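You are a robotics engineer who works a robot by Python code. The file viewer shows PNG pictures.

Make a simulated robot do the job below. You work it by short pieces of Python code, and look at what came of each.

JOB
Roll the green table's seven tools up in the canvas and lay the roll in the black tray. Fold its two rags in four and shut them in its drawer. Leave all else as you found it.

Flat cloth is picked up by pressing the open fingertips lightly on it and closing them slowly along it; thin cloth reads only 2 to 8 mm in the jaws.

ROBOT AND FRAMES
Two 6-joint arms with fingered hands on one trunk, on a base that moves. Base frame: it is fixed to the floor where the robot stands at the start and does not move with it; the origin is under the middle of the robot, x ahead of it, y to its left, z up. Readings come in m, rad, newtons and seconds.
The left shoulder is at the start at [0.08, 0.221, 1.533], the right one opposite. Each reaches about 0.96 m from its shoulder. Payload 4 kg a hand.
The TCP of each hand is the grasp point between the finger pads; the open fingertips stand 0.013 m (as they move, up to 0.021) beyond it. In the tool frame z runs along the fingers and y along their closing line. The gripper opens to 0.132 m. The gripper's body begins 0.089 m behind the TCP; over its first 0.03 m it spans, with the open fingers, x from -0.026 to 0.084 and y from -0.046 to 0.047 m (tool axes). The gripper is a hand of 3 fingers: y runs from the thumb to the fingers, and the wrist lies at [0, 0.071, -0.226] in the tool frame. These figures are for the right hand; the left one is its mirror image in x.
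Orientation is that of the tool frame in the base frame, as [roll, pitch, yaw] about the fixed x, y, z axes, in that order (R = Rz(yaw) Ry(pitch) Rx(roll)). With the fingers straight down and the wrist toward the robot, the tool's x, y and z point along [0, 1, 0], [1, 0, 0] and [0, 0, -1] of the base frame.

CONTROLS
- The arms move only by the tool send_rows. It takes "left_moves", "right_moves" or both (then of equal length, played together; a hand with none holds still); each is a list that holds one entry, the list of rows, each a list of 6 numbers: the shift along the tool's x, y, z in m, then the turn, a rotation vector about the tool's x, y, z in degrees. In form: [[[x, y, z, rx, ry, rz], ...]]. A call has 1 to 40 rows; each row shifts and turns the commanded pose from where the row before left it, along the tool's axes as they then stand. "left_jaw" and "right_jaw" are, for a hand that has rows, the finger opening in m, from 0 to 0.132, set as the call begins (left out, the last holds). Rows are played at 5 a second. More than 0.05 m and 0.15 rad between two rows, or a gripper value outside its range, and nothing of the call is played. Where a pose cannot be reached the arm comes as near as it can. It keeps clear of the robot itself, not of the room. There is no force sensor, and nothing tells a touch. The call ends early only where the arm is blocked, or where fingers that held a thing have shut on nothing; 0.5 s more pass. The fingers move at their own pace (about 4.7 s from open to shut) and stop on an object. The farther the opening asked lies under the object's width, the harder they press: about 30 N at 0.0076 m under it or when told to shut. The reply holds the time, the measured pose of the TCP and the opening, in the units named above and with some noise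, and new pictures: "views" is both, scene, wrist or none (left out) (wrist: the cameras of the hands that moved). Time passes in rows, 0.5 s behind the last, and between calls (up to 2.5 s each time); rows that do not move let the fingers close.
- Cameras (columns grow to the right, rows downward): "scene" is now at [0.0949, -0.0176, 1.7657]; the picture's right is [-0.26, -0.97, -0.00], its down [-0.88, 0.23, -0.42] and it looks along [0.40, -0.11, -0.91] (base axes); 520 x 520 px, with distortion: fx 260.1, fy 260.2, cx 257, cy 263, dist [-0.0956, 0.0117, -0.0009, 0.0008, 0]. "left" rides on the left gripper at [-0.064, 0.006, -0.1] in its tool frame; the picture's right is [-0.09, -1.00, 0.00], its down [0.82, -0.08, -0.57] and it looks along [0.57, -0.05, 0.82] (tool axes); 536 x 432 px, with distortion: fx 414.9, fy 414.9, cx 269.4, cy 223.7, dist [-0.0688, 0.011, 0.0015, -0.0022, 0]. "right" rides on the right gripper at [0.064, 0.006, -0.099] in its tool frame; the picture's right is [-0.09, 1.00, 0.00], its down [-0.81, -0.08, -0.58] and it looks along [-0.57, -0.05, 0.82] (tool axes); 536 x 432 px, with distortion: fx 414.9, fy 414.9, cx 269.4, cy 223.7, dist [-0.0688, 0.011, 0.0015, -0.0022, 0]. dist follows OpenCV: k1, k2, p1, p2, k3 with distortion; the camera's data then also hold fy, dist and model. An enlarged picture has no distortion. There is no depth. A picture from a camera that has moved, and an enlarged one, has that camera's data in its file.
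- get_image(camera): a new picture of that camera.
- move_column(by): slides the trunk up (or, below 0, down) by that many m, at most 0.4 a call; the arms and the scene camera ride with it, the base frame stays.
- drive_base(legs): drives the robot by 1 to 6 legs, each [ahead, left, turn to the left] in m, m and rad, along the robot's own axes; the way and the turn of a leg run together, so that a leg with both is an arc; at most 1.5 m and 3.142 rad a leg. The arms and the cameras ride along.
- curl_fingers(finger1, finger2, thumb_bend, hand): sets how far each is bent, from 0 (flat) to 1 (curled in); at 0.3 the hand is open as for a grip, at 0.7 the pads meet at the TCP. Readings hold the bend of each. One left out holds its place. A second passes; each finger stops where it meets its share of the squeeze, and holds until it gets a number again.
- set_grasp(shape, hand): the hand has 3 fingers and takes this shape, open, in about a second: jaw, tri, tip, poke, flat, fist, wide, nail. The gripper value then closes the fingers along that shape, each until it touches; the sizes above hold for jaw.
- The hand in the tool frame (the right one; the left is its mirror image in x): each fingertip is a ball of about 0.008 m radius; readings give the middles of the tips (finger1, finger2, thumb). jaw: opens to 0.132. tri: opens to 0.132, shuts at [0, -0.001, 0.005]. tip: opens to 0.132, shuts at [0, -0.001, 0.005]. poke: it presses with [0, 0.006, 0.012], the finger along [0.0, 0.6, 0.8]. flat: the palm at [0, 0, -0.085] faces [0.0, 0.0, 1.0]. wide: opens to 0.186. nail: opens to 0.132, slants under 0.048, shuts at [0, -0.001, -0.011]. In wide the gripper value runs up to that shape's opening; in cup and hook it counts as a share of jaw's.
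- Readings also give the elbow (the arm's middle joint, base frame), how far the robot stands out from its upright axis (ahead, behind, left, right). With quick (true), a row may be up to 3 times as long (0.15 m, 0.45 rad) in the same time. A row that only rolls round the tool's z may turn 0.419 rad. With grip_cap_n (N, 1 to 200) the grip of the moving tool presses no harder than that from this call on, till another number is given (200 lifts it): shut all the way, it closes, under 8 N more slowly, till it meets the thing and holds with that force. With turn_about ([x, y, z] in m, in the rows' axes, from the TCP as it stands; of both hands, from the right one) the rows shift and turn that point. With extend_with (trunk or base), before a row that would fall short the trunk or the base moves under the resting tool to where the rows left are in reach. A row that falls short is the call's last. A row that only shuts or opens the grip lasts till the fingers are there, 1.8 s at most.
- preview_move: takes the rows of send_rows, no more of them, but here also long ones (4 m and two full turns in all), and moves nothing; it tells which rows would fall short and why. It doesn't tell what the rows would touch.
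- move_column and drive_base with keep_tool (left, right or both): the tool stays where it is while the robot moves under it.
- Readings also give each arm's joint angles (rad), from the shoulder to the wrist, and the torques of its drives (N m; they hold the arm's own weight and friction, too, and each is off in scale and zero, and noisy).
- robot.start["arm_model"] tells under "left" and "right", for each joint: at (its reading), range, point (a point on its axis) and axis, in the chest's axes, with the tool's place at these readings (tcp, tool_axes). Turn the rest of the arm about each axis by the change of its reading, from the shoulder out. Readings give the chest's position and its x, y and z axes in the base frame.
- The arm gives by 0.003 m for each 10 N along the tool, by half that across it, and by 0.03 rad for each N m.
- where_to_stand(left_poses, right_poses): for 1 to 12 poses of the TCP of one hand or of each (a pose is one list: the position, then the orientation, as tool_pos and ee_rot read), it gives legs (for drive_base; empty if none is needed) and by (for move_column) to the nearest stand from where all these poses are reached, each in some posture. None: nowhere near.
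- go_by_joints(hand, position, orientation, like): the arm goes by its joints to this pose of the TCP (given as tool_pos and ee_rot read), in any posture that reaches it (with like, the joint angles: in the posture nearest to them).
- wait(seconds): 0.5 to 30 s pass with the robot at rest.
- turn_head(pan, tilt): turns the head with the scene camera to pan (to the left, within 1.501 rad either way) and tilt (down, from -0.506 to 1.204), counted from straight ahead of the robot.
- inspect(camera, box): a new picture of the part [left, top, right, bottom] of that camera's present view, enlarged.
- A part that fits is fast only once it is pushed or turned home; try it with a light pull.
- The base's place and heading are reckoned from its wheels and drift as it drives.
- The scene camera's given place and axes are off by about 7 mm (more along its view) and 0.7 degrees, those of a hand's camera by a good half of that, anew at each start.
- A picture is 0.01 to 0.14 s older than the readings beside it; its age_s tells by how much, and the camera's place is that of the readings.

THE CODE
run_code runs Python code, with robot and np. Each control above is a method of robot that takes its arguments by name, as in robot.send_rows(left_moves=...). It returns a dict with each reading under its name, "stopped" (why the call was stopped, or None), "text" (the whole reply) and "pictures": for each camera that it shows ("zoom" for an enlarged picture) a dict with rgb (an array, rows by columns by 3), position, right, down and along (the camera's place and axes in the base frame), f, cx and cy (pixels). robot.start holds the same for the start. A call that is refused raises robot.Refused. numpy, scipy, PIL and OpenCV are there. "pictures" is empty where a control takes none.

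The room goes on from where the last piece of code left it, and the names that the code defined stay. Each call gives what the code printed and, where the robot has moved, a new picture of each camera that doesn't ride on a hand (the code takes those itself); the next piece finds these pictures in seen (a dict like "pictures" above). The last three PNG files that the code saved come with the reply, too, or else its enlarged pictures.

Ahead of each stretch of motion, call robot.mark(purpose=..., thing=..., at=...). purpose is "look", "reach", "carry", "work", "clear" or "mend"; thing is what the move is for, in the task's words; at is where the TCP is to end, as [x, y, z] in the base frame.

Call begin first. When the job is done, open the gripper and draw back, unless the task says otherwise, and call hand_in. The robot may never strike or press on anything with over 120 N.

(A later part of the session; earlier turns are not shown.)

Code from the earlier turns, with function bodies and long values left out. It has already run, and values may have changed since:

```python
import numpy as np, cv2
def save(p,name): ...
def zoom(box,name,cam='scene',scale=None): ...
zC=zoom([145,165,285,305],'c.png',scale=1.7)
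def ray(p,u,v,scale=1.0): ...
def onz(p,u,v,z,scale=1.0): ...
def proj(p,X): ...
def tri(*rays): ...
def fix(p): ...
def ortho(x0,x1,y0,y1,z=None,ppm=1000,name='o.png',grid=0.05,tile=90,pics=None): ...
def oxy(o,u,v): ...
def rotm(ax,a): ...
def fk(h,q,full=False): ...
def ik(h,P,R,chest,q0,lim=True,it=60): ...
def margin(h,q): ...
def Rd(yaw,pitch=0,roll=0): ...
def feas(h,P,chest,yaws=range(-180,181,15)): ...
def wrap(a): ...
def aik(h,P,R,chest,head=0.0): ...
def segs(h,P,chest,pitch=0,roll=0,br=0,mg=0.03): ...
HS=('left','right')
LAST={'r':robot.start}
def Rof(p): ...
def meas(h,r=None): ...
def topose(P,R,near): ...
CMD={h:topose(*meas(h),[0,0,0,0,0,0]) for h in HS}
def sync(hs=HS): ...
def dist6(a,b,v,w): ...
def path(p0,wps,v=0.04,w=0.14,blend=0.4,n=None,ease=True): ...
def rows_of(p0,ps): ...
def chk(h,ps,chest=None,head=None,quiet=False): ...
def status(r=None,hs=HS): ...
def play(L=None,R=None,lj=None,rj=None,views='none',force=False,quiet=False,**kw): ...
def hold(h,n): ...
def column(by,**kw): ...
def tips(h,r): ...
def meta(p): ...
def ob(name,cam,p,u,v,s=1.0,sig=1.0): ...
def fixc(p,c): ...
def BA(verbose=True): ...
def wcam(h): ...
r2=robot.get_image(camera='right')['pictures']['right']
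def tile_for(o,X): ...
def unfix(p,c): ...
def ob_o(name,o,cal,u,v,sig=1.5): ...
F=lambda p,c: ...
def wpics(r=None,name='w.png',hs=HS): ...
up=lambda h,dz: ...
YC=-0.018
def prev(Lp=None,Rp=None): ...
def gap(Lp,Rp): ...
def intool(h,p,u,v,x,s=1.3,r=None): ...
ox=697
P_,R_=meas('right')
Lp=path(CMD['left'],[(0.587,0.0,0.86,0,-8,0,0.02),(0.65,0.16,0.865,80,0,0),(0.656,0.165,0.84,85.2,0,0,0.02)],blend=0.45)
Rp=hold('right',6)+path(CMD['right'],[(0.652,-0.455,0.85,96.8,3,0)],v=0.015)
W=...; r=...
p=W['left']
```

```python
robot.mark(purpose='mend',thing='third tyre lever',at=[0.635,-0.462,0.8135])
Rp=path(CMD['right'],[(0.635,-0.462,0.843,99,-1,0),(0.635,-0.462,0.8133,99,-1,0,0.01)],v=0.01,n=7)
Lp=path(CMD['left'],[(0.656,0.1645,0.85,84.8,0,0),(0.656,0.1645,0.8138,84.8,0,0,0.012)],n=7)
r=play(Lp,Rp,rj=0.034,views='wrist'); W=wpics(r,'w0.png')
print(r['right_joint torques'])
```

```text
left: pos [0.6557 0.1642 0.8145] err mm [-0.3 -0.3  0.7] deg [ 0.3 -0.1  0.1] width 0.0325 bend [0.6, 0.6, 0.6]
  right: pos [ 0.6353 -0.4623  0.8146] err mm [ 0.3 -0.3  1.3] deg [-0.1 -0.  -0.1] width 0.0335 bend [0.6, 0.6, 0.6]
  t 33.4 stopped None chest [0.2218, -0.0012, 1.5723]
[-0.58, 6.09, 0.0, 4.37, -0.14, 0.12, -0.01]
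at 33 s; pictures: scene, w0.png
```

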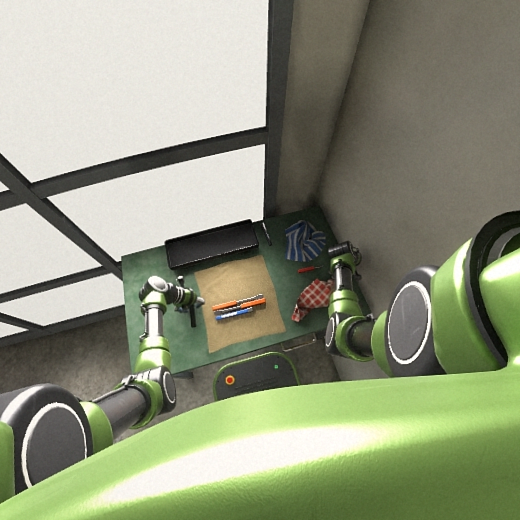

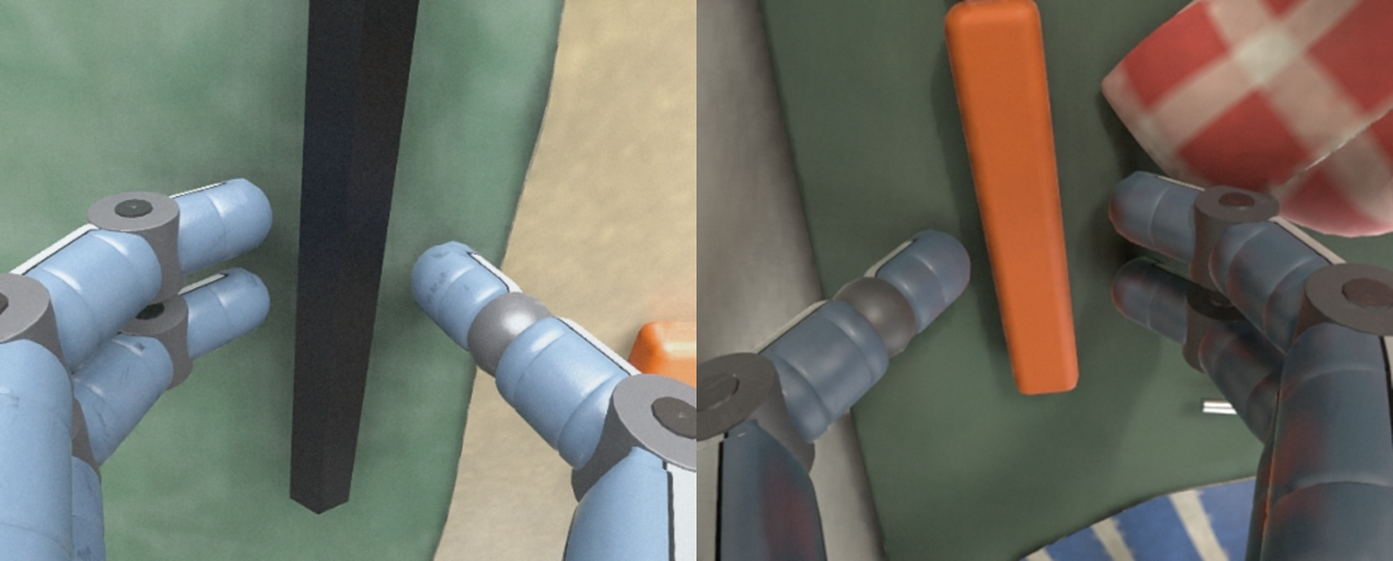

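```python
r=play(hold('left',3),hold('right',3),lj=0.0,rj=0.0,grip_cap_n=20)
for h in HS: print(r[h+'_fingertips'])
robot.mark(purpose='carry',thing='third tyre lever',at=[0.647,YC-0.06,0.827])
r=play(path(CMD['left'],[up('left',0.035)],v=0.012),path(CMD['right'],[CMD['right']+[0,0.008,0.035,0,0,0]],v=0.012),views='wrist'); W=wpics(r)
for h in HS: print(r[h+'_fingertips'])
```

```text
left: pos [0.6554 0.164  0.814 ] err mm [-0.6 -0.5  0.2] deg [-0.1  0.   0.1] width 0.0186 bend [0.66, 0.66, 0.64]
  right: pos [ 0.6351 -0.4617  0.814 ] err mm [0.1 0.3 0.7] deg [ 0.1 -0.1 -0.1] width 0.0139 bend [0.66, 0.66, 0.66]
  t 35.4 stopped None chest [0.2222, -0.0015, 1.5722]
[[-0.0119, 0.0161, 0.0051], [0.0118, 0.0152, 0.005], [-0.0001, -0.0158, 0.0031]]
[[0.0125, 0.0151, 0.0044], [-0.0118, 0.0151, 0.0044], [-0.0005, -0.0133, 0.0032]]
  left: pos [0.6549 0.1638 0.8488] err mm [-1.1 -0.7  0. ] deg [-0.1  0.   0.1] width 0.0177 bend [0.66, 0.66, 0.65]
  right: pos [ 0.6345 -0.4545  0.8479] err mm [-0.5 -0.5 -0.4] deg [ 0.1 -0.1 -0.1] width 0.0139 bend [0.66, 0.66, 0.66]
  t 37.4 stopped None chest [0.2225, -0.0016, 1.5722]
[[-0.012, 0.0148, 0.0049], [0.0118, 0.0152, 0.005], [0.0002, -0.0149, 0.0036]]
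[[0.0125, 0.0151, 0.0044], [-0.0118, 0.0151, 0.0044], [-0.0005, -0.0133, 0.0032]]
at 37 s; pictures: scene, w.png
```

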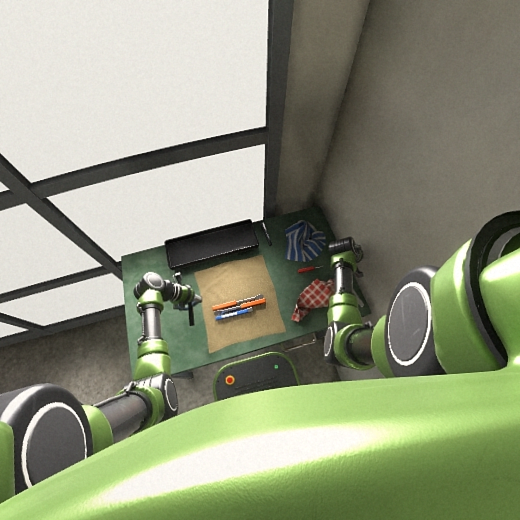

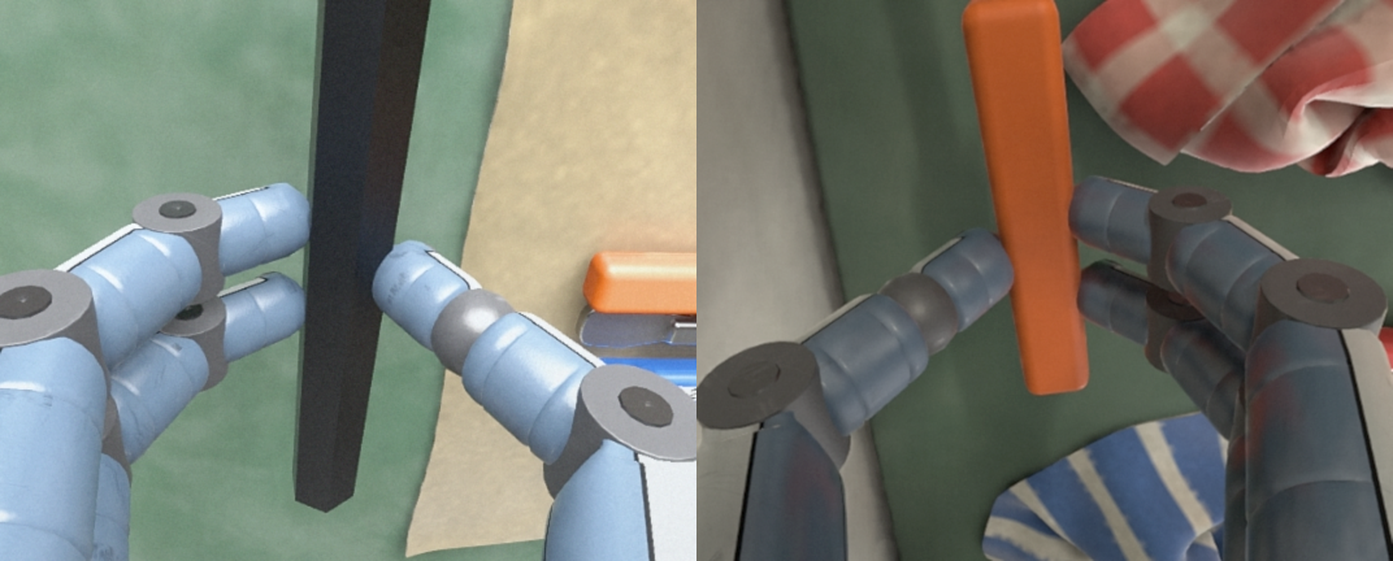

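```python
Rp=path(CMD['right'],[(0.638,-0.43,0.885,95,-3,0,0.025),(0.643,-0.24,0.88,35,-12,0),(0.6465,-0.080,0.862,0,-10,0),(0.6465,-0.080,0.826,0,-3,0,0.015)],v=0.035,blend=0.45)
Lp=path(CMD['left'],[(0.64,0.20,0.862,5,-8,0)],n=len(Rp))
chk('left',Lp);chk('right',Rp)
if gap(Lp,Rp)>0.02 and prev(Lp,Rp):
    r=play(Lp,Rp,views='wrist'); W=wpics(r)
```

```text
chk left: 17 rows, min margin 0.08 at row 16 [ 0.64   0.2    0.862  5.    -8.     0.   ], max joint step 0.09
  chk right: 17 rows, min margin 0.10 at row 11 [  0.645  -0.162   0.871  17.955 -11.026   0.   ], max joint step 0.22
  hands gap min 0.088 at row 14
  left: pos [0.6389 0.2003 0.862 ] err mm [-1.1  0.3  0. ] deg [0.3 0.1 0.2] width 0.018 bend [0.66, 0.66, 0.65]
  right: pos [ 0.6453 -0.08    0.8261] err mm [-1.2  0.   0.1] deg [-0.   0.1  0.1] width 0.0136 bend [0.67, 0.66, 0.66]
  t 41.4 stopped None chest [0.2228, -0.0004, 1.5722]
at 41 s; pictures: scene, w.png
```

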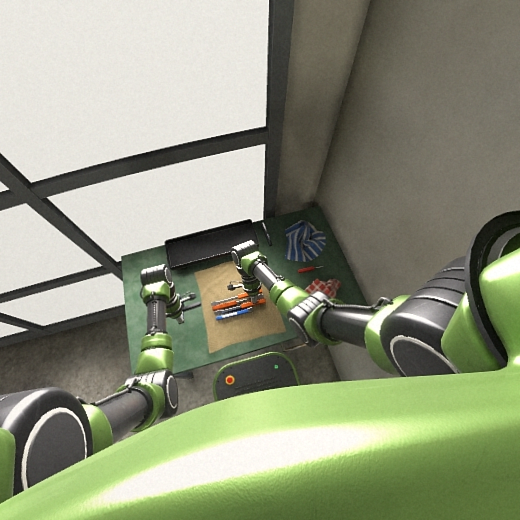

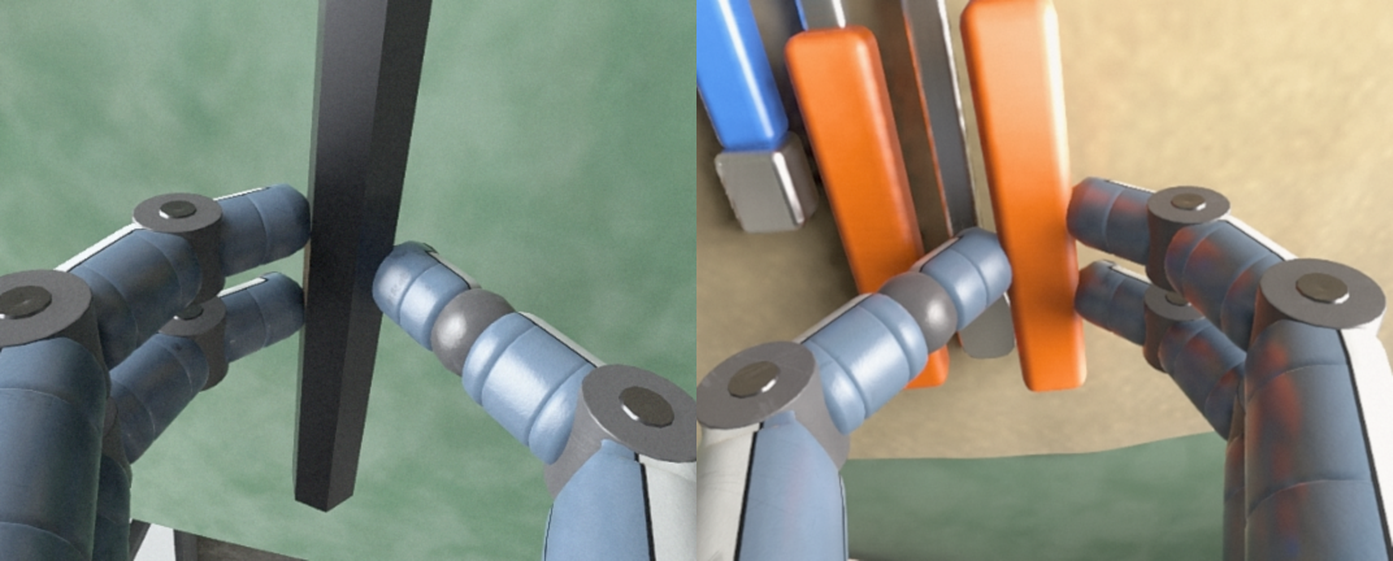

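```python
robot.mark(purpose='clear',thing='third tyre lever',at=[0.6465,-0.08,0.86])
play(R=hold('right',2),rj=0.028,quiet=True)
robot.mark(purpose='carry',thing='black hex tool',at=[0.637,YC,0.831])
Rp=path(CMD['right'],[(0.6465,-0.080,0.866,0,-12,0,0.02),(0.687,-0.333,0.868,-1.2,-10,0),(0.687,-0.333,0.84,-1.2,-3,0,0.015)],blend=0.45)
Lp=hold('left',3)+path(CMD['left'],[(0.637,YC,0.862,0,-8,0),(0.637,YC,0.831,0,-4,0,0.012)],blend=0.45)
chk('left',Lp);chk('right',Rp)
if gap(Lp,Rp)>0.02 and prev(Lp,Rp):
    r=play(Lp,Rp,views='wrist'); W=wpics(r)
    p=W['right']
```

```text
chk left: 12 rows, min margin 0.08 at row 0 [ 0.64   0.2    0.862  5.    -8.     0.   ], max joint step 0.13
  chk right: 11 rows, min margin 0.11 at row 5 [  0.669  -0.223   0.867  -0.68  -10.866   0.   ], max joint step 0.18
  hands gap min 0.091 at row 1
  left: pos [ 0.637  -0.0193  0.8339] err mm [ 0.  -1.3  2.9] deg [ 0.  -0.5  0. ] width 0.018 bend [0.67, 0.66, 0.64]
  right: pos [ 0.6858 -0.3342  0.8393] err mm [-1.2 -1.2 -0.7] deg [ 0.1 -0.1  0.1] width 0.0279 bend [0.62, 0.61, 0.61]
  t 45.9 stopped None chest [0.2225, -0.0023, 1.5723]
at 46 s; pictures: scene, w.png
```

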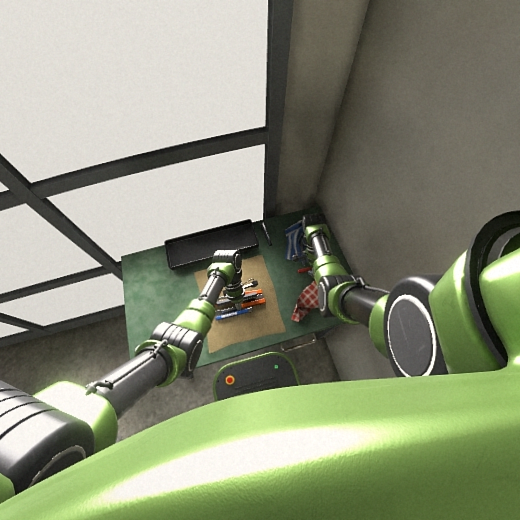

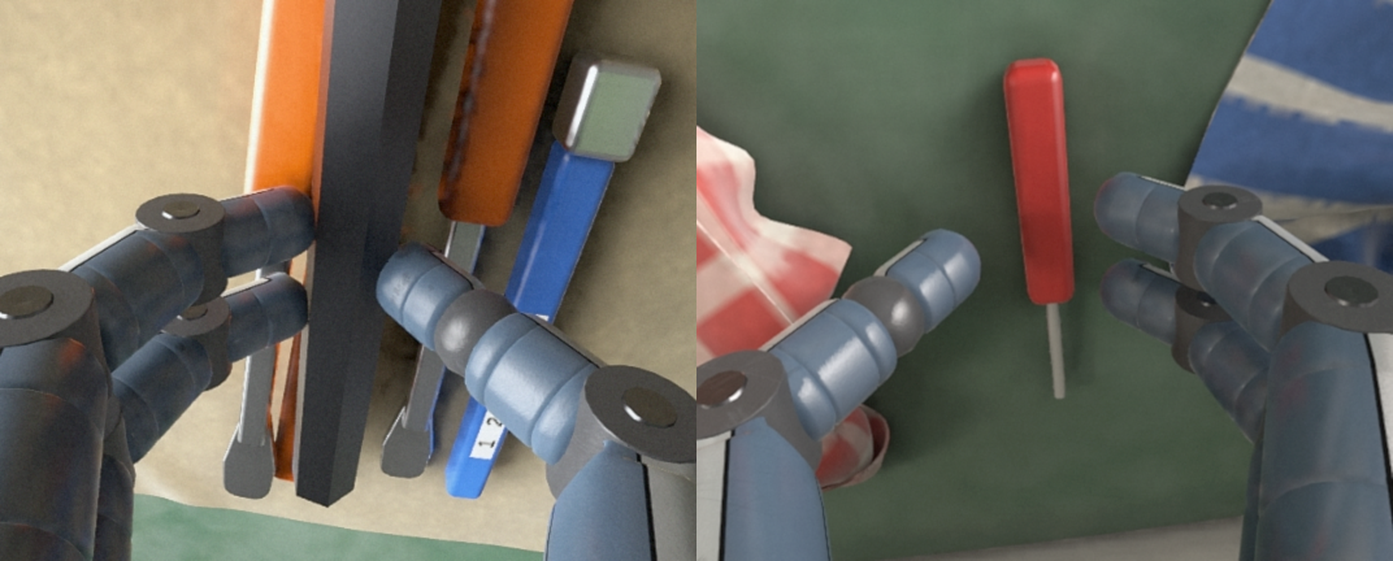

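```python
p=W['right']; print('red',[onz(p,u-ox,v,0.812,1.3) for u,v in [(1031,70),(1051,300)]])
xr=np.mean([onz(p,u-ox,v,0.812,1.3)[0] for u,v in [(1031,70),(1051,300)]]); print(xr)
robot.mark(purpose='reach',thing='red valve tool',at=[xr,-0.333,0.8135])
Rp=path(CMD['right'],[(xr+0.001,-0.333,0.814,-1.2,0,0)],v=0.012)
Lp=[up('left',0.002)]*len(Rp)
play(Lp,Rp,lj=0.032)
Lp=path(CMD['left'],[(0.637,YC,0.866,0,-10,0,0.02),(0.50,0.22,0.875,90,0,0)],blend=0.45)
Rp=hold('right',5)+path(CMD['right'],[up('right',0.035)+[0,0,0,0,-6,0]],v=0.012)
chk('left',Lp);chk('right',Rp)
if gap(Lp,Rp)>0.02 and prev(Lp,Rp):
    r=play(Lp,Rp,rj=0.0,views='wrist'); W=wpics(r)
    O3=ortho(0.52,0.72,-0.19,0.15,z=0.815,ppm=3000,grid=0.02)
```

```text
red [array([ 0.6897, -0.2968,  0.812 ]), array([ 0.6874, -0.3635,  0.812 ])]
0.6885463736281411
  left: pos [ 0.6362 -0.0187  0.8334] err mm [-0.8 -0.7  0.4] deg [ 0.1 -0.3  0. ] width 0.0319 bend [0.6, 0.61, 0.61]
  right: pos [ 0.6891 -0.3343  0.814 ] err mm [-0.4 -1.3  0. ] deg [0.3 0.1 0.1] width 0.0288 bend [0.62, 0.62, 0.61]
  t 47.9 stopped None chest [0.223, -0.0021, 1.5722]
  chk left: 14 rows, min margin 0.21 at row 2 [ 0.623  0.006  0.867  8.948 -9.006  0.   ], max joint step 0.20
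  chk right: 9 rows, min margin 0.17 at row 8 [ 0.69  -0.333  0.849 -1.2   -6.     0.   ], max joint step 0.17
  hands gap min 0.139 at row 0
  left: pos [0.4998 0.2202 0.8763] err mm [-0.2  0.2  1.3] deg [-0.   0.1 -0.2] width 0.0319 bend [0.6, 0.61, 0.61]
  right: pos [ 0.6885 -0.3341  0.8493] err mm [-1.  -1.1  0.3] deg [0.2 0.  0.1] width 0.0121 bend [0.68, 0.68, 0.66]
  t 51.3 stopped None chest [0.2219, -0.0015, 1.5722]
at 51 s; pictures: scene, w.png, o.png
```

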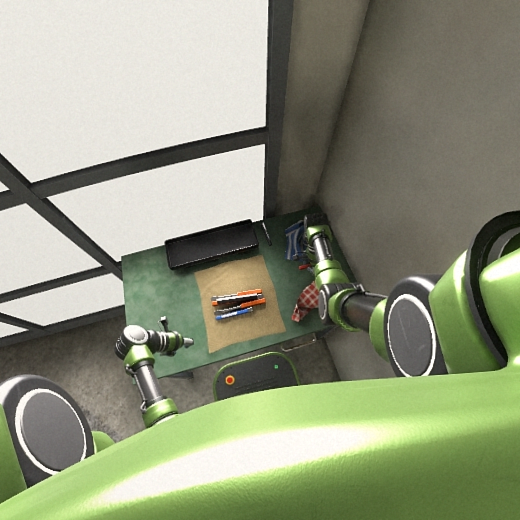

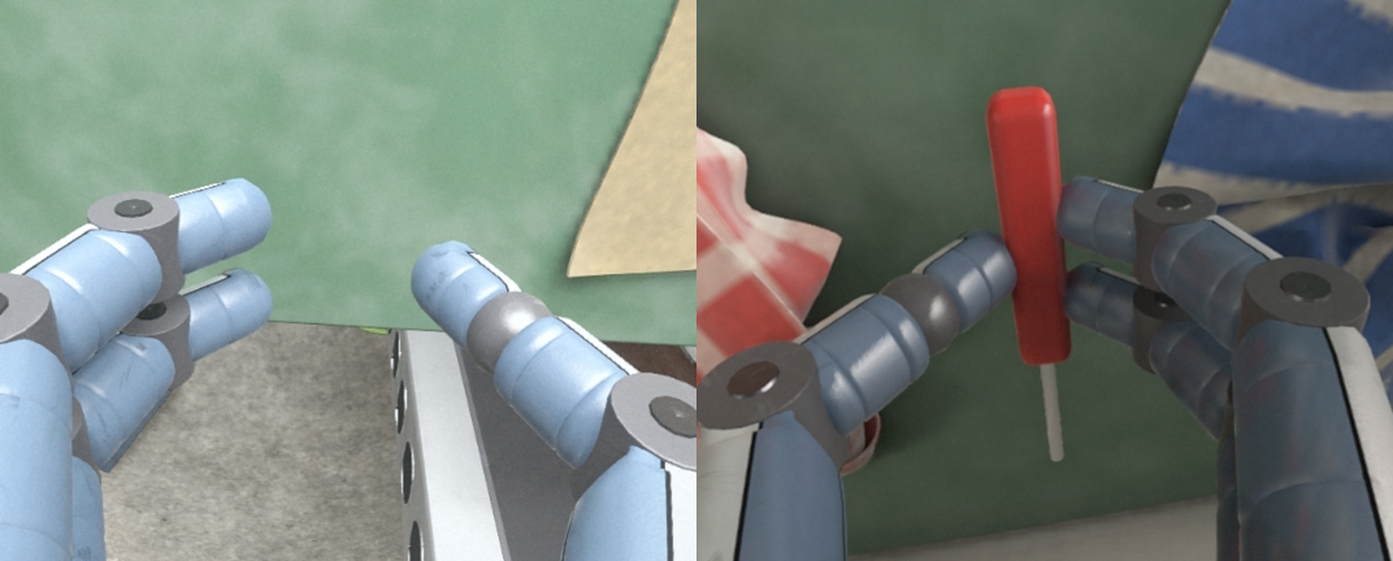

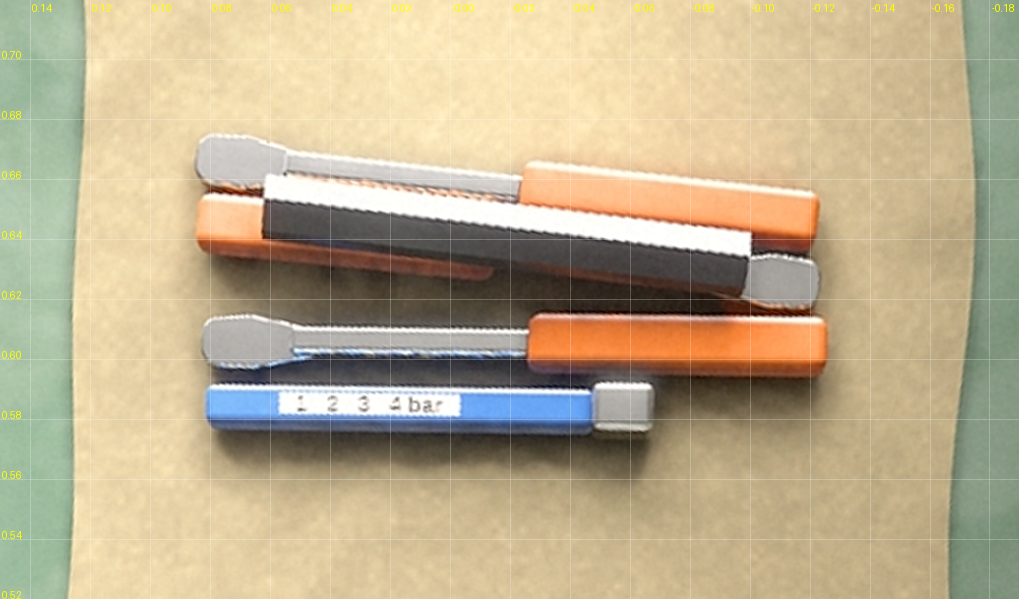

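```python
robot.mark(purpose='carry',thing='red valve tool',at=[0.599,0.015,0.83])
Rp=path(CMD['right'],[(0.68,-0.30,0.872,-1,-13,0),(0.60,0.015,0.868,0,-13,0),(0.599,0.015,0.8305,0,-4,0,0.012)],blend=0.45)
chk('right',Rp)
if gap(hold('left',1),Rp)>0.02 and prev(None,Rp):
    r=play(R=Rp,views='wrist'); W=wpics(r)
for dz in (-0.08,-0.1,-0.12,-0.15,-0.18):
    ch=np.array([0.222,0,1.5722+dz]); print(dz,segs('right',[0.905,-0.2155,0.814],ch),[ (pit,np.round(margin('right',aik('right',[0.618,-0.03,0.835],Rd(0,pit),ch)[0]),2)) for pit in (-10,-20,-30,-40)],segs('left',[0.90,0.04,0.83],ch),segs('left',[0.49,0.09,0.81],ch),segs('right',[0.49,-0.12,0.81],ch))
```

```text
chk right: 13 rows, min margin 0.12 at row 3 [  0.656  -0.207   0.871  -0.705 -13.      0.   ], max joint step 0.17
  hands gap min 0.093 at row 10
  right: pos [0.5984 0.0145 0.8307] err mm [-0.6 -0.5  0.2] deg [ 0.1 -0.2 -0.1] width 0.0121 bend [0.68, 0.68, 0.66]
  t 55.1 stopped None chest [0.2216, -0.0001, 1.5722]
-0.08 [[-170, -135], [135, 175]] [(-10, np.float64(0.02)), (-20, np.float64(0.16)), (-30, np.float64(0.33)), (-40, np.float64(0.52))] [[-180, -160], [130, 155], [170, 175]] [[-180, -85], [20, 140], [150, 175]] [[-180, -160], [-145, -25], [80, 175]]
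-0.1 [[-170, -120], [120, 175]] [(-10, np.float64(-0.04)), (-20, np.float64(0.1)), (-30, np.float64(0.27)), (-40, np.float64(0.46))] [[-180, -145], [110, 155], [170, 175]] [[-180, -95], [25, 140], [150, 175]] [[-180, -160], [-145, -30], [85, 175]]
-0.12 [[-170, -110], [110, 170]] [(-10, np.float64(-0.1)), (-20, np.float64(0.05)), (-30, np.float64(0.21)), (-40, np.float64(0.4))] [[-180, -135], [100, 155], [170, 175]] [[-180, -100], [30, 140], [155, 175]] [[-180, -160], [-145, -40], [95, 175]]
-0.15 [[-170, -90], [90, 170]] [(-10, np.float64(-0.18)), (-20, np.float64(-0.04)), (-30, np.float64(0.13)), (-40, np.float64(0.31))] [[-180, -120], [85, 155], [170, 175]] [[-180, -110], [40, 140], [155, 175]] [[-180, -160], [-145, -45], [100, 175]]
-0.18 [[-170, -75], [75, 170]] [(-10, np.float64(-0.26)), (-20, np.float64(-0.12)), (-30, np.float64(0.04)), (-40, np.float64(0.23))] [[-180, -105], [70, 155], [170, 175]] [[-180, -115], [45, 140], [155, 175]] [[-180, -160], [-145, -55], [110, 175]]
at 55 s; pictures: scene, w.png
```

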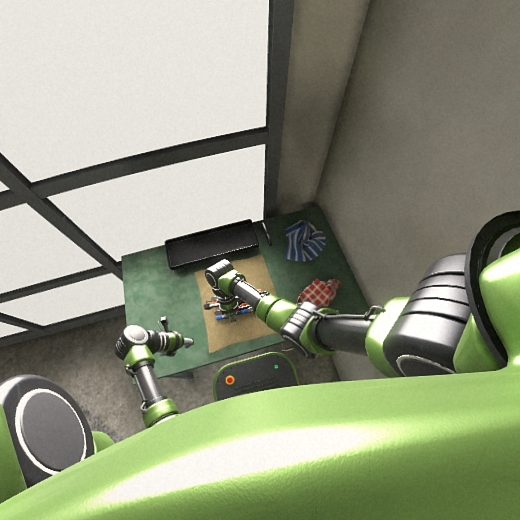

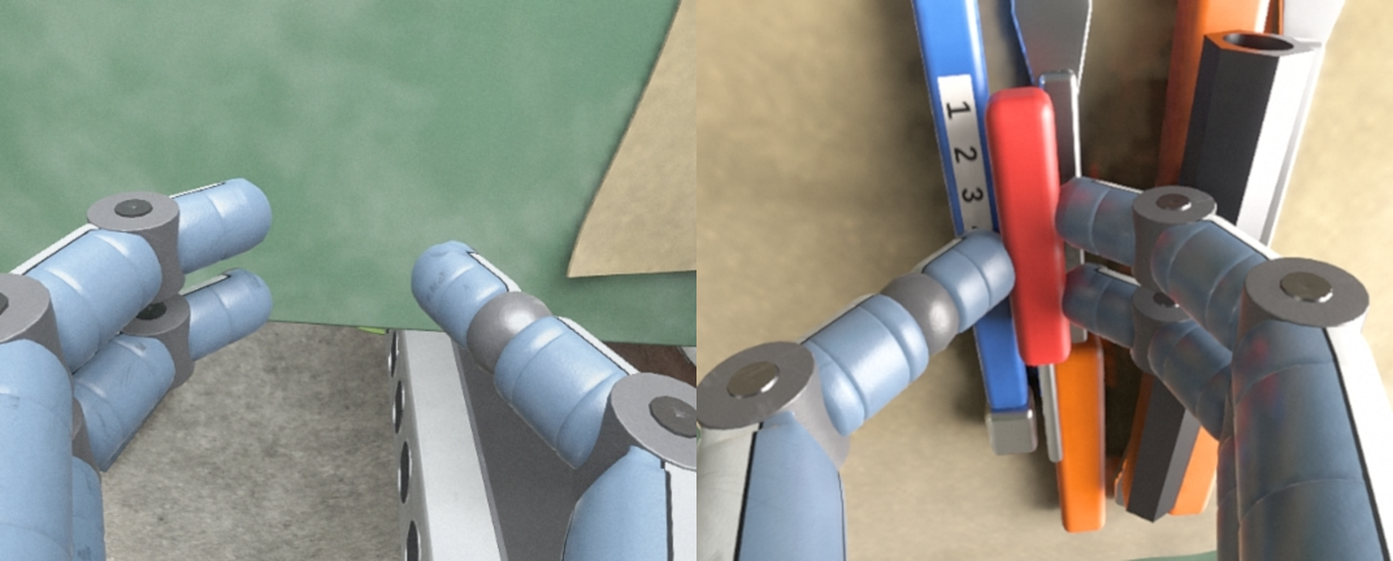

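```python
robot.mark(purpose='clear',thing='red valve tool',at=[0.599,0.015,0.865])
play(R=hold('right',2),rj=0.026,quiet=True)
robot.mark(purpose='reach',thing='chrome hex tool',at=[0.895,-0.217,0.87])
Rp=path(CMD['right'],[(0.599,0.015,0.868,0,-14,0,0.02),(0.76,-0.13,0.93,60,-12,0),(0.885,-0.217,1.03,92.8,0,0)],blend=0.45)
chk('right',Rp)
if prev(None,Rp):
    r=play(R=Rp)
    r=column(-0.155,keep_tool='left'); print(r['text'][:200])
    W=wpics(None,hs=('right',))
```

```text
chk right: 15 rows, min margin 0.07 at row 5 [  0.68   -0.058   0.899  30.187 -12.994   0.   ], max joint step 0.20
  right: pos [ 0.8845 -0.2174  1.0299] err mm [-0.5 -0.4 -0.1] deg [ 0.1  0.1 -0.2] width 0.0264 bend [0.62, 0.62, 0.62]
  t 60.9 stopped None chest [0.2228, -0.0008, 1.5722]
  left: pos [0.4993 0.2204 0.8766] err mm [0. 0. 0.] deg [ 0. -0. -0.] width 0.0319 bend [0.6, 0.61, 0.61]
  right: pos [ 0.8845 -0.2174  1.0122] err mm [0. 0. 0.] deg [-0. -0.  0.] width 0.0264 bend [0.62, 0.62, 0.62]
  t 61.8 stopped None chest [0.2228, -0.0009, 1.554]
time: 61.8
left_tool_pos: [0.4993, 0.2204, 0.8766]
left_ee_rot: [-3.14, -0.002, -3.14]
left_gripper_width: 0.0319
left_shape: jaw
left_bend: [0.6, 0.61, 0.61]
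left_fingertips: [[-0.012, 0.0242, 0.0046
at 62 s; pictures: scene, w.png
```

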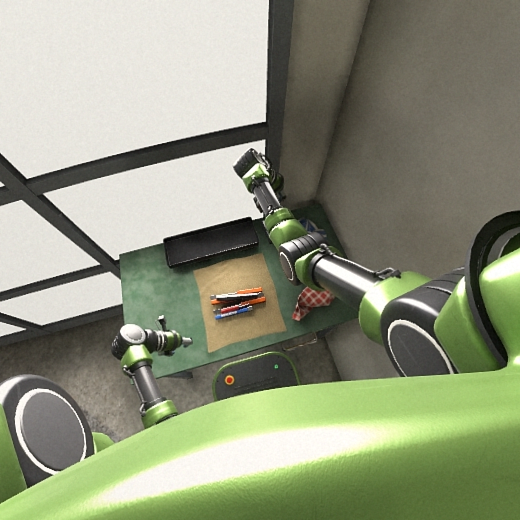

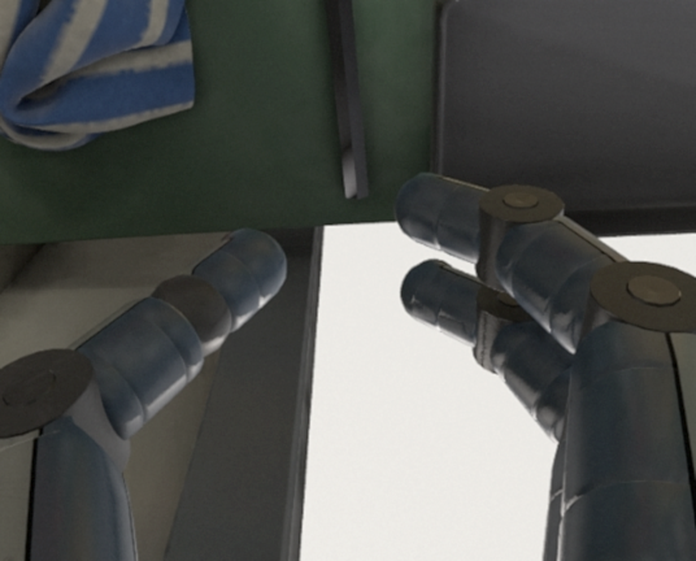

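```python
print(LAST['r']['text'][-900:])
ch=np.array([0.222,0,1.417])
def mg(h,p,ch=None):
    ch=np.array(LAST['r']['chest position']) if ch is None else ch
    s=aik(h,p[:3],Rd(*p[3:6]),ch,LAST['r']['robot x, y, heading'][2]); return round(float(margin(h,s[0])),2) if s else None
print(Rd(90,0,20)[:,2])
for P in [(0.5,0.22,0.876),(0.5,0.16,0.87),(0.55,0.2,0.87)]:
    for yaw in (90,110,130): print(P,yaw,[mg('left',(*P,yaw,0,ro),ch) for ro in (0,-10,-20,-30,10,20)])
for cz in (1.417,1.48,1.53):
    ch=np.array([0.222,0,cz])
    print(cz,[ [mg('left',(x,0.085,z,90,0,ro),ch) for ro in (-20,0,20)] for x,z in [(0.49,0.815),(0.52,0.89),(0.58,0.93),(0.66,0.88),(0.79,0.815)]])
    print(cz,[ [mg('right',(x,-0.12,z,-90,0,ro),ch) for ro in (20,0,-20)] for x,z in [(0.49,0.815),(0.52,0.89),(0.58,0.93),(0.66,0.88),(0.79,0.815)]])
```

```text
31, 0.654, -1.658, 1.199]
left_joint torques: [0.8, -0.09, -0.19, 6.1, 0.47, -0.35, 0.14]
left_elbow: [0.186, 0.179, 1.197]
left hand out of reach, approached as far as the arm can: row 1
right_tool_pos: [0.8845, -0.2174, 1.0122]
right_ee_rot: [3.14, -0.002, -3.098]
right_gripper_width: 0.0264
right_shape: jaw
right_bend: [0.62, 0.62, 0.62]
right_fingertips: [[0.0122, 0.0209, 0.0054], [-0.0123, 0.0212, 0.0049], [0.0007, -0.0231, 0.0045]]
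right_joint angles: [-0.127, 0.593, 0.0, 1.016, -0.696, -1.653, -1.531]
right_joint torques: [-0.12, 14.54, -0.01, 5.07, -0.6, 0.08, -0.05]
right_elbow: [0.539, -0.191, 1.264]
trunk travel left (down, up): [-0.807, 0.033]
robot x, y, heading: [0.2204, -0.0039, -0.0]
stands out: [0.71, 0.29, 0.36, 0.3]
chest position: [0.2228, -0.0009, 1.554]
chest axes: [[1.0, 0.0003, -0.0021], [-0.0003, 1.0, -0.0001], [0.0021, 0.0001, 1.0]]
head pan, tilt: [-0.26, 1.14]
[-0.342   0.     -0.9397]
(0.5, 0.22, 0.876) 90 [0.05, 0.18, 0.25, 0.27, -0.06, -0.17]
(0.5, 0.22, 0.876) 110 [0.28, 0.23, 0.21, 0.24, 0.13, 0.01]
(0.5, 0.22, 0.876) 130 [0.24, 0.2, 0.2, 0.23, 0.31, 0.2]
(0.5, 0.16, 0.87) 90 [0.26, 0.26, 0.25, 0.26, 0.11, -0.01]
(0.5, 0.16, 0.87) 110 [0.28, 0.24, 0.23, 0.26, 0.33, 0.18]
(0.5, 0.16, 0.87) 130 [0.25, 0.22, 0.23, -0.12, 0.3, 0.39]
(0.55, 0.2, 0.87) 90 [0.13, 0.27, 0.32, 0.32, 0.0, -0.1]
(0.55, 0.2, 0.87) 110 [0.36, 0.31, 0.28, 0.29, 0.21, 0.09]
(0.55, 0.2, 0.87) 130 [0.33, 0.28, 0.27, 0.3, 0.4, 0.29]
1.417 [[0.43, 0.48, 0.3], [0.23, 0.32, 0.12], [0.22, 0.24, 0.01], [0.51, 0.32, 0.11], [0.77, 0.51, 0.39]]
1.417 [[0.41, 0.46, 0.21], [0.22, 0.3, 0.03], [0.2, 0.16, -0.06], [0.5, 0.26, 0.05], [0.71, 0.46, 0.34]]
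1.48 [[0.53, 0.68, 0.43], [0.42, 0.49, 0.25], [0.39, 0.39, 0.14], [0.69, 0.46, 0.24], [0.91, 0.67, None]]
1.48 [[0.49, 0.65, 0.34], [0.41, 0.45, 0.16], [0.37, 0.31, 0.07], [0.67, 0.4, 0.19], [0.85, 0.61, None]]
1.53 [[0.58, 0.74, 0.53], [0.57, 0.65, 0.35], [0.53, 0.5, 0.24], [0.85, 0.58, 0.36], [1.04, 0.7, None]]
1.53 [[0.55, 0.71, 0.45], [0.54, 0.56, 0.27], [0.52, 0.42, 0.17], [0.83, 0.51, 0.3], [0.97, 0.73, None]]
at 62 s; pictures: none, as the robot has not moved
```

```python
robot.mark(purpose='reach',thing='canvas',at=[0.51,0.115,0.868])
Lp=path(CMD['left'],[(0.515,0.115,0.868,90,0,0)])
if prev(Lp): play(Lp,lj=0.06)
robot.mark(purpose='reach',thing='chrome hex tool',at=[0.895,-0.217,0.87])
r=column(-0.137,keep_tool='left'); print([x for x in r['text'].split('\n') if 'reach' in x or 'elbow' in x])
W=wpics(None)
```

```text
left: pos [0.5147 0.1149 0.8675] err mm [-0.3 -0.1 -0.5] deg [0.  0.1 0.1] width 0.0592 bend [0.52, 0.52, 0.52]
  t 63.2 stopped None chest [0.2227, -0.0009, 1.554]
  left: pos [0.5151 0.1147 0.8676] err mm [0. 0. 0.] deg [ 0. -0. -0.] width 0.0592 bend [0.52, 0.52, 0.52]
  right: pos [ 0.8841 -0.2176  0.8753] err mm [0. 0. 0.] deg [-0. -0.  0.] width 0.0264 bend [0.62, 0.62, 0.62]
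  t 66.1 stopped None chest [0.2223, -0.0008, 1.4168]
['left_elbow: [0.175, 0.24, 1.062]', 'right_elbow: [0.539, -0.191, 1.127]']
at 66 s; pictures: scene, w.png
```

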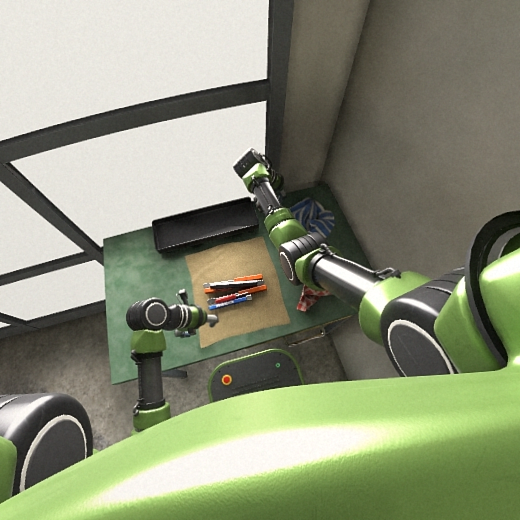

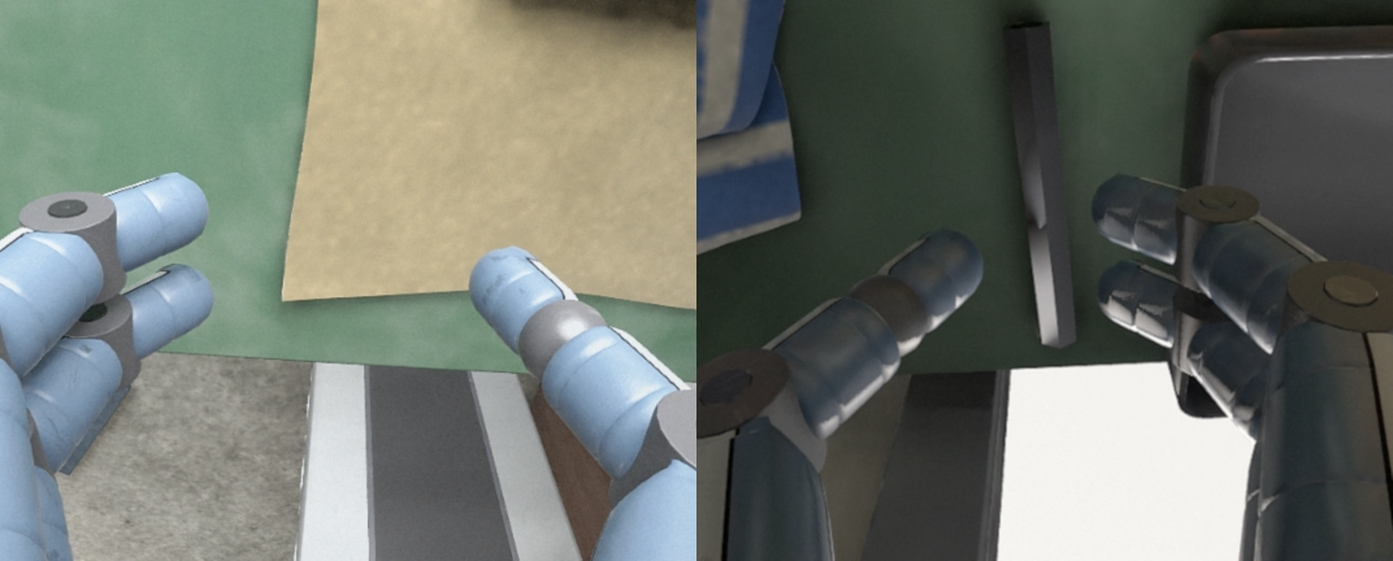

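```python
p=W['right']
print('chrome',[onz(p,u-ox,v,0.808,1.3) for u,v in [(1004,30),(1050,28),(1041,340),(1075,340)]])
for z in (0.825,0.835,0.845): print('rim',z,[onz(p,u-ox,v,z,1.3) for u,v in [(1212,95),(1203,170),(1300,58),(1178,400)]])
print('foot',[onz(p,u-ox,v,0.801,1.3) for u,v in [(1190,70),(1300,28)]])
# near rim of the tray from the scene camera
for z in (0.825,0.835,0.845): print('scene rim',z,onz(F(zC,'scene'),600,233,z,1.7),onz(F(zC,'scene'),130,346,z,1.7),onz(F(zC,'scene'),570,92,z,1.7),onz(F(zC,'scene'),110,200,z,1.7), onz(F(r2,'right'),800,727,z,2))
for ro in (0,-5,-10): print(ro,[mg('right',(x,-0.2165,0.8138,92.8,0,ro)) for x in (0.885,0.895,0.905)],[mg('right',(x,-0.2165,0.8138,92.8,-4,ro)) for x in (0.885,0.895,0.905)])
```

```text
chrome [array([ 0.844 , -0.2265,  0.808 ]), array([ 0.844, -0.213,  0.808]), array([ 0.9629, -0.2215,  0.808 ]), array([ 0.9636, -0.2074,  0.808 ])]
rim 0.825 [array([ 0.8605, -0.168 ,  0.825 ]), array([ 0.8831, -0.168 ,  0.825 ]), array([ 0.8509, -0.1445,  0.825 ]), array([ 0.9835, -0.1659,  0.825 ])]
rim 0.835 [array([ 0.8577, -0.1709,  0.835 ]), array([ 0.8789, -0.1709,  0.835 ]), array([ 0.8487, -0.149 ,  0.835 ]), array([ 0.9727, -0.169 ,  0.835 ])]
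rim 0.845 [array([ 0.8549, -0.1738,  0.845 ]), array([ 0.8746, -0.1739,  0.845 ]), array([ 0.8465, -0.1535,  0.845 ]), array([ 0.9619, -0.1721,  0.845 ])]
foot [array([ 0.859 , -0.1689,  0.801 ]), array([ 0.8471, -0.1356,  0.801 ])]
scene rim 0.825 [ 0.8592 -0.1361  0.825 ] [0.8517 0.2132 0.825 ] [ 0.999  -0.1462  0.825 ] [0.9889 0.2124 0.825 ] [ 0.8595 -0.1296  0.825 ]
scene rim 0.835 [ 0.8512 -0.1349  0.835 ] [0.8438 0.2108 0.835 ] [ 0.9895 -0.1448  0.835 ] [0.9795 0.21   0.835 ] [ 0.8454 -0.1336  0.835 ]
scene rim 0.845 [ 0.8432 -0.1336  0.845 ] [0.8359 0.2084 0.845 ] [ 0.9801 -0.1434  0.845 ] [0.9702 0.2076 0.845 ] [ 0.8313 -0.1376  0.845 ]
0 [0.54, 0.57, 0.44] [0.55, 0.58, 0.5]
-5 [0.55, 0.58, 0.61] [0.56, 0.59, 0.62]
-10 [0.58, 0.6, 0.63] [0.59, 0.61, 0.64]
at 66 s; pictures: none, as the robot has not moved
```

```python
robot.mark(purpose='reach',thing='chrome hex tool',at=[0.898,-0.22,0.8135])
Rp=path(CMD['right'],[(0.898,-0.2202,0.85,92.5,-3,0),(0.898,-0.2202,0.8135,92.5,-3,0,0.012)],v=0.025)
r=play(R=Rp,views='wrist'); W=wpics(r,'w0.png',hs=('right',))
r=play(R=hold('right',3),rj=0.0,grip_cap_n=15); print(r['right_fingertips'])
robot.mark(purpose='carry',thing='chrome hex tool',at=[0.618,-0.03,0.84])
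r=play(R=path(CMD['right'],[CMD['right']+[-0.003,-0.002,0.04,0,0,0]],v=0.012),views='wrist'); W=wpics(r,hs=('right',))
O3=ortho(0.52,0.72,-0.19,0.15,z=0.82,ppm=3000,grid=0.02)
```

```text
right: pos [ 0.8981 -0.2203  0.8152] err mm [ 0.1 -0.1  1.7] deg [ 0.  -0.1  0.1] width 0.0267 bend [0.62, 0.62, 0.62]
  t 67.7 stopped None chest [0.2212, -0.0007, 1.4169]
  right: pos [ 0.8987 -0.2202  0.8144] err mm [0.7 0.  0.9] deg [-0.1 -0.2  0.2] width 0.0124 bend [0.67, 0.67, 0.66]
  t 69.4 stopped None chest [0.222, -0.0008, 1.4168]
[[0.0116, 0.0126, 0.0046], [-0.0117, 0.0126, 0.0049], [0.0, -0.0137, 0.0037]]
STOPPED stopped in row 5 (right hand): the held thing left the tool; the commanded pose is now the measured one
time: 70.8
left_tool_pos: [0.5151, 0.115, 0.8672]
left_ee_rot: [-3.14, -0.002, -3.14]
left_gripper_width: 0.0592
left_shape: jaw
left_bend: [0.52, 0.52, 0.52]
left_fingertips: [[-0.0126, 0.0384, 0.0048], [0.0121, 0.0385, 0.0049], [0.0001, -0.0386, 0.003]]
left_joint angles: [-0.157, -0.443, 0.0, 2.217, 0.689, -1.625, 1.822]
left_joint torques: [0.86, 0.96, -0.28, 6.34, 0.46, 0.17, 0.1]
left_elbow: [0.175, 0.24, 1.062]
right_tool_pos: [0.8951, -0.222, 0.8528]
right_ee_rot: [3.089, 0.002, -3.096]
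right_gripper_width: 0.0
right_shape: jaw
right_bend: [0.71, 0.71, 0.7]
right_fingertips: [[0.0116, 0.0047, 0.0053], [-0.0119, 0.0058, 0.0057], [0.0, -0.0057, 0.0039]]
right_joint angles: [-0.098, 0.635, 0.0, 0.887, -0.644, -1.56, -1.497]
right_joint torques: [-0.49, 14.32, 0.06, 5.24, -0.52, -0.06, -0.11]
right_elbow: [0.552, -0.197, 1.138]
right joints allow a turn about the tool's z of: [0.698, -1.396]
trunk travel left (down, up): [-0.669, 0.171]
robot x, y, heading: [0.2203, -0.0039, -0.0]
stands out: [0.72, 0.29, 0.3, 0.3]
chest position: [0.2225, -0.0009, 1.4168]
chest axes: [[1.0, 0.0003, -0.0021], [-0.0003, 1.0, -0.0001], [0.0021, 0.0001, 1.0]]
head pan, tilt: [-0.26, 1.14]
stopped in row 5 (right hand): the held thing left the tool; the commanded pose is now the measured one
  right: pos [ 0.8951 -0.222   0.8528] err mm [ 0.1  0.2 -0.7] deg [ 0.  -0.1  0.1] width 0.0 bend [0.71, 0.71, 0.7]
  t 70.8 stopped stopped in row 5 (right hand): the held thing left the tool; the commanded pose is now the measured one chest [0.2225, -0.0009, 1.4168]
at 71 s; pictures: scene, w0.png, w.png, o.png
```

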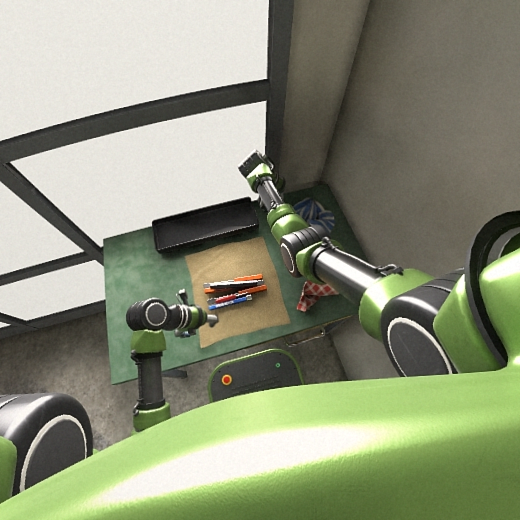

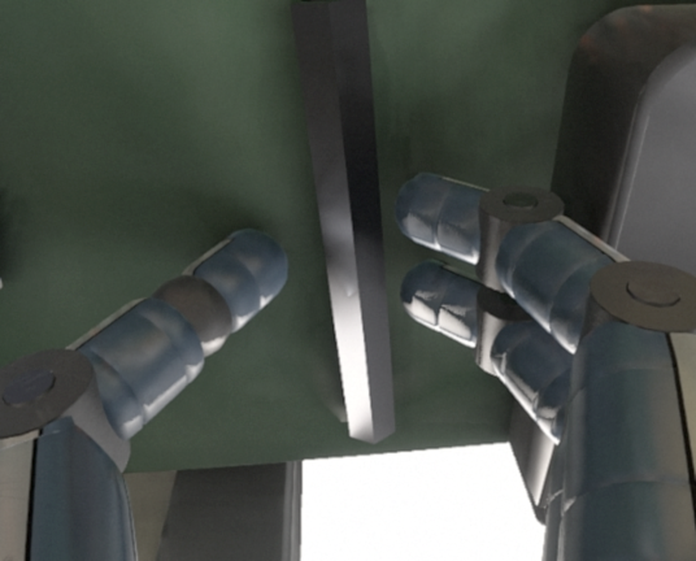

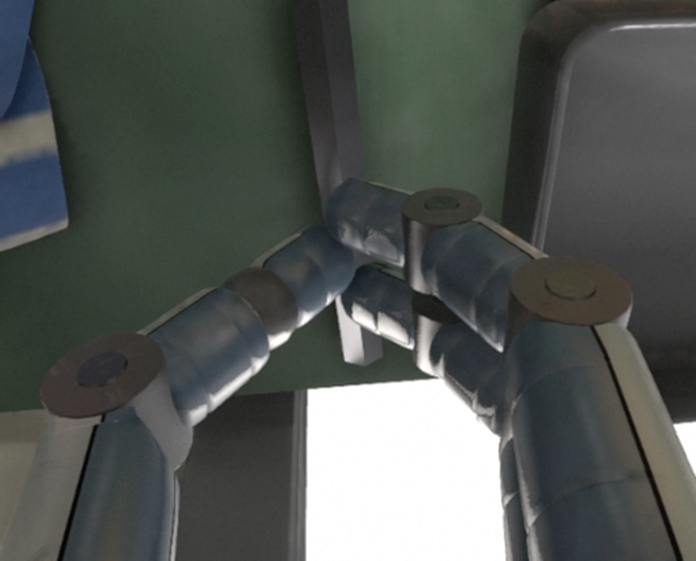

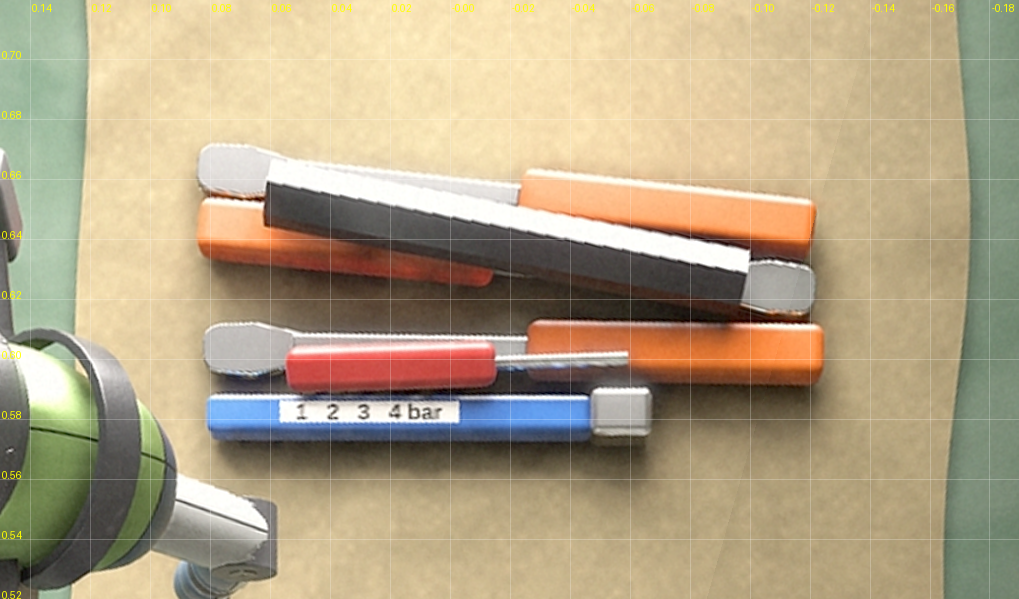

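```python
sync(('right',))
robot.mark(purpose='mend',thing='chrome hex tool',at=[0.9,-0.22,0.80])
play(R=path(CMD['right'],[(0.897,-0.22,0.868,92.5,0,0)],ease=False),quiet=True)
r=robot.set_grasp(shape='nail',hand='right'); LAST['r']=r; print(r['right_gripper_width'],r['right_fingertips'],r['right_bend'])
r=play(R=hold('right',1),rj=0.024,views='wrist'); print(r['right_fingertips'])
if r['right_gripper_width']>0.028:
    r=play(R=hold('right',3),views='wrist'); print(r['right_fingertips'])
W=wpics(r,hs=('right',))
```

```text
0.1305 [[0.0126, 0.0704, 0.0064], [-0.0116, 0.0694, 0.0075], [0.0007, -0.0675, 0.0068]] [0.32, 0.33, 0.31]
  right: pos [ 0.8967 -0.22    0.8681] err mm [-0.3  0.   0.1] deg [ 0.2 -0.2  0.1] width 0.0239 bend [0.68, 0.68, 0.48]
  t 75.3 stopped None chest [0.2224, -0.0008, 1.4168]
[[0.0115, 0.0198, -0.0111], [-0.012, 0.0204, -0.0103], [0.0008, -0.0207, -0.0121]]
at 75 s; pictures: scene, w.png
```

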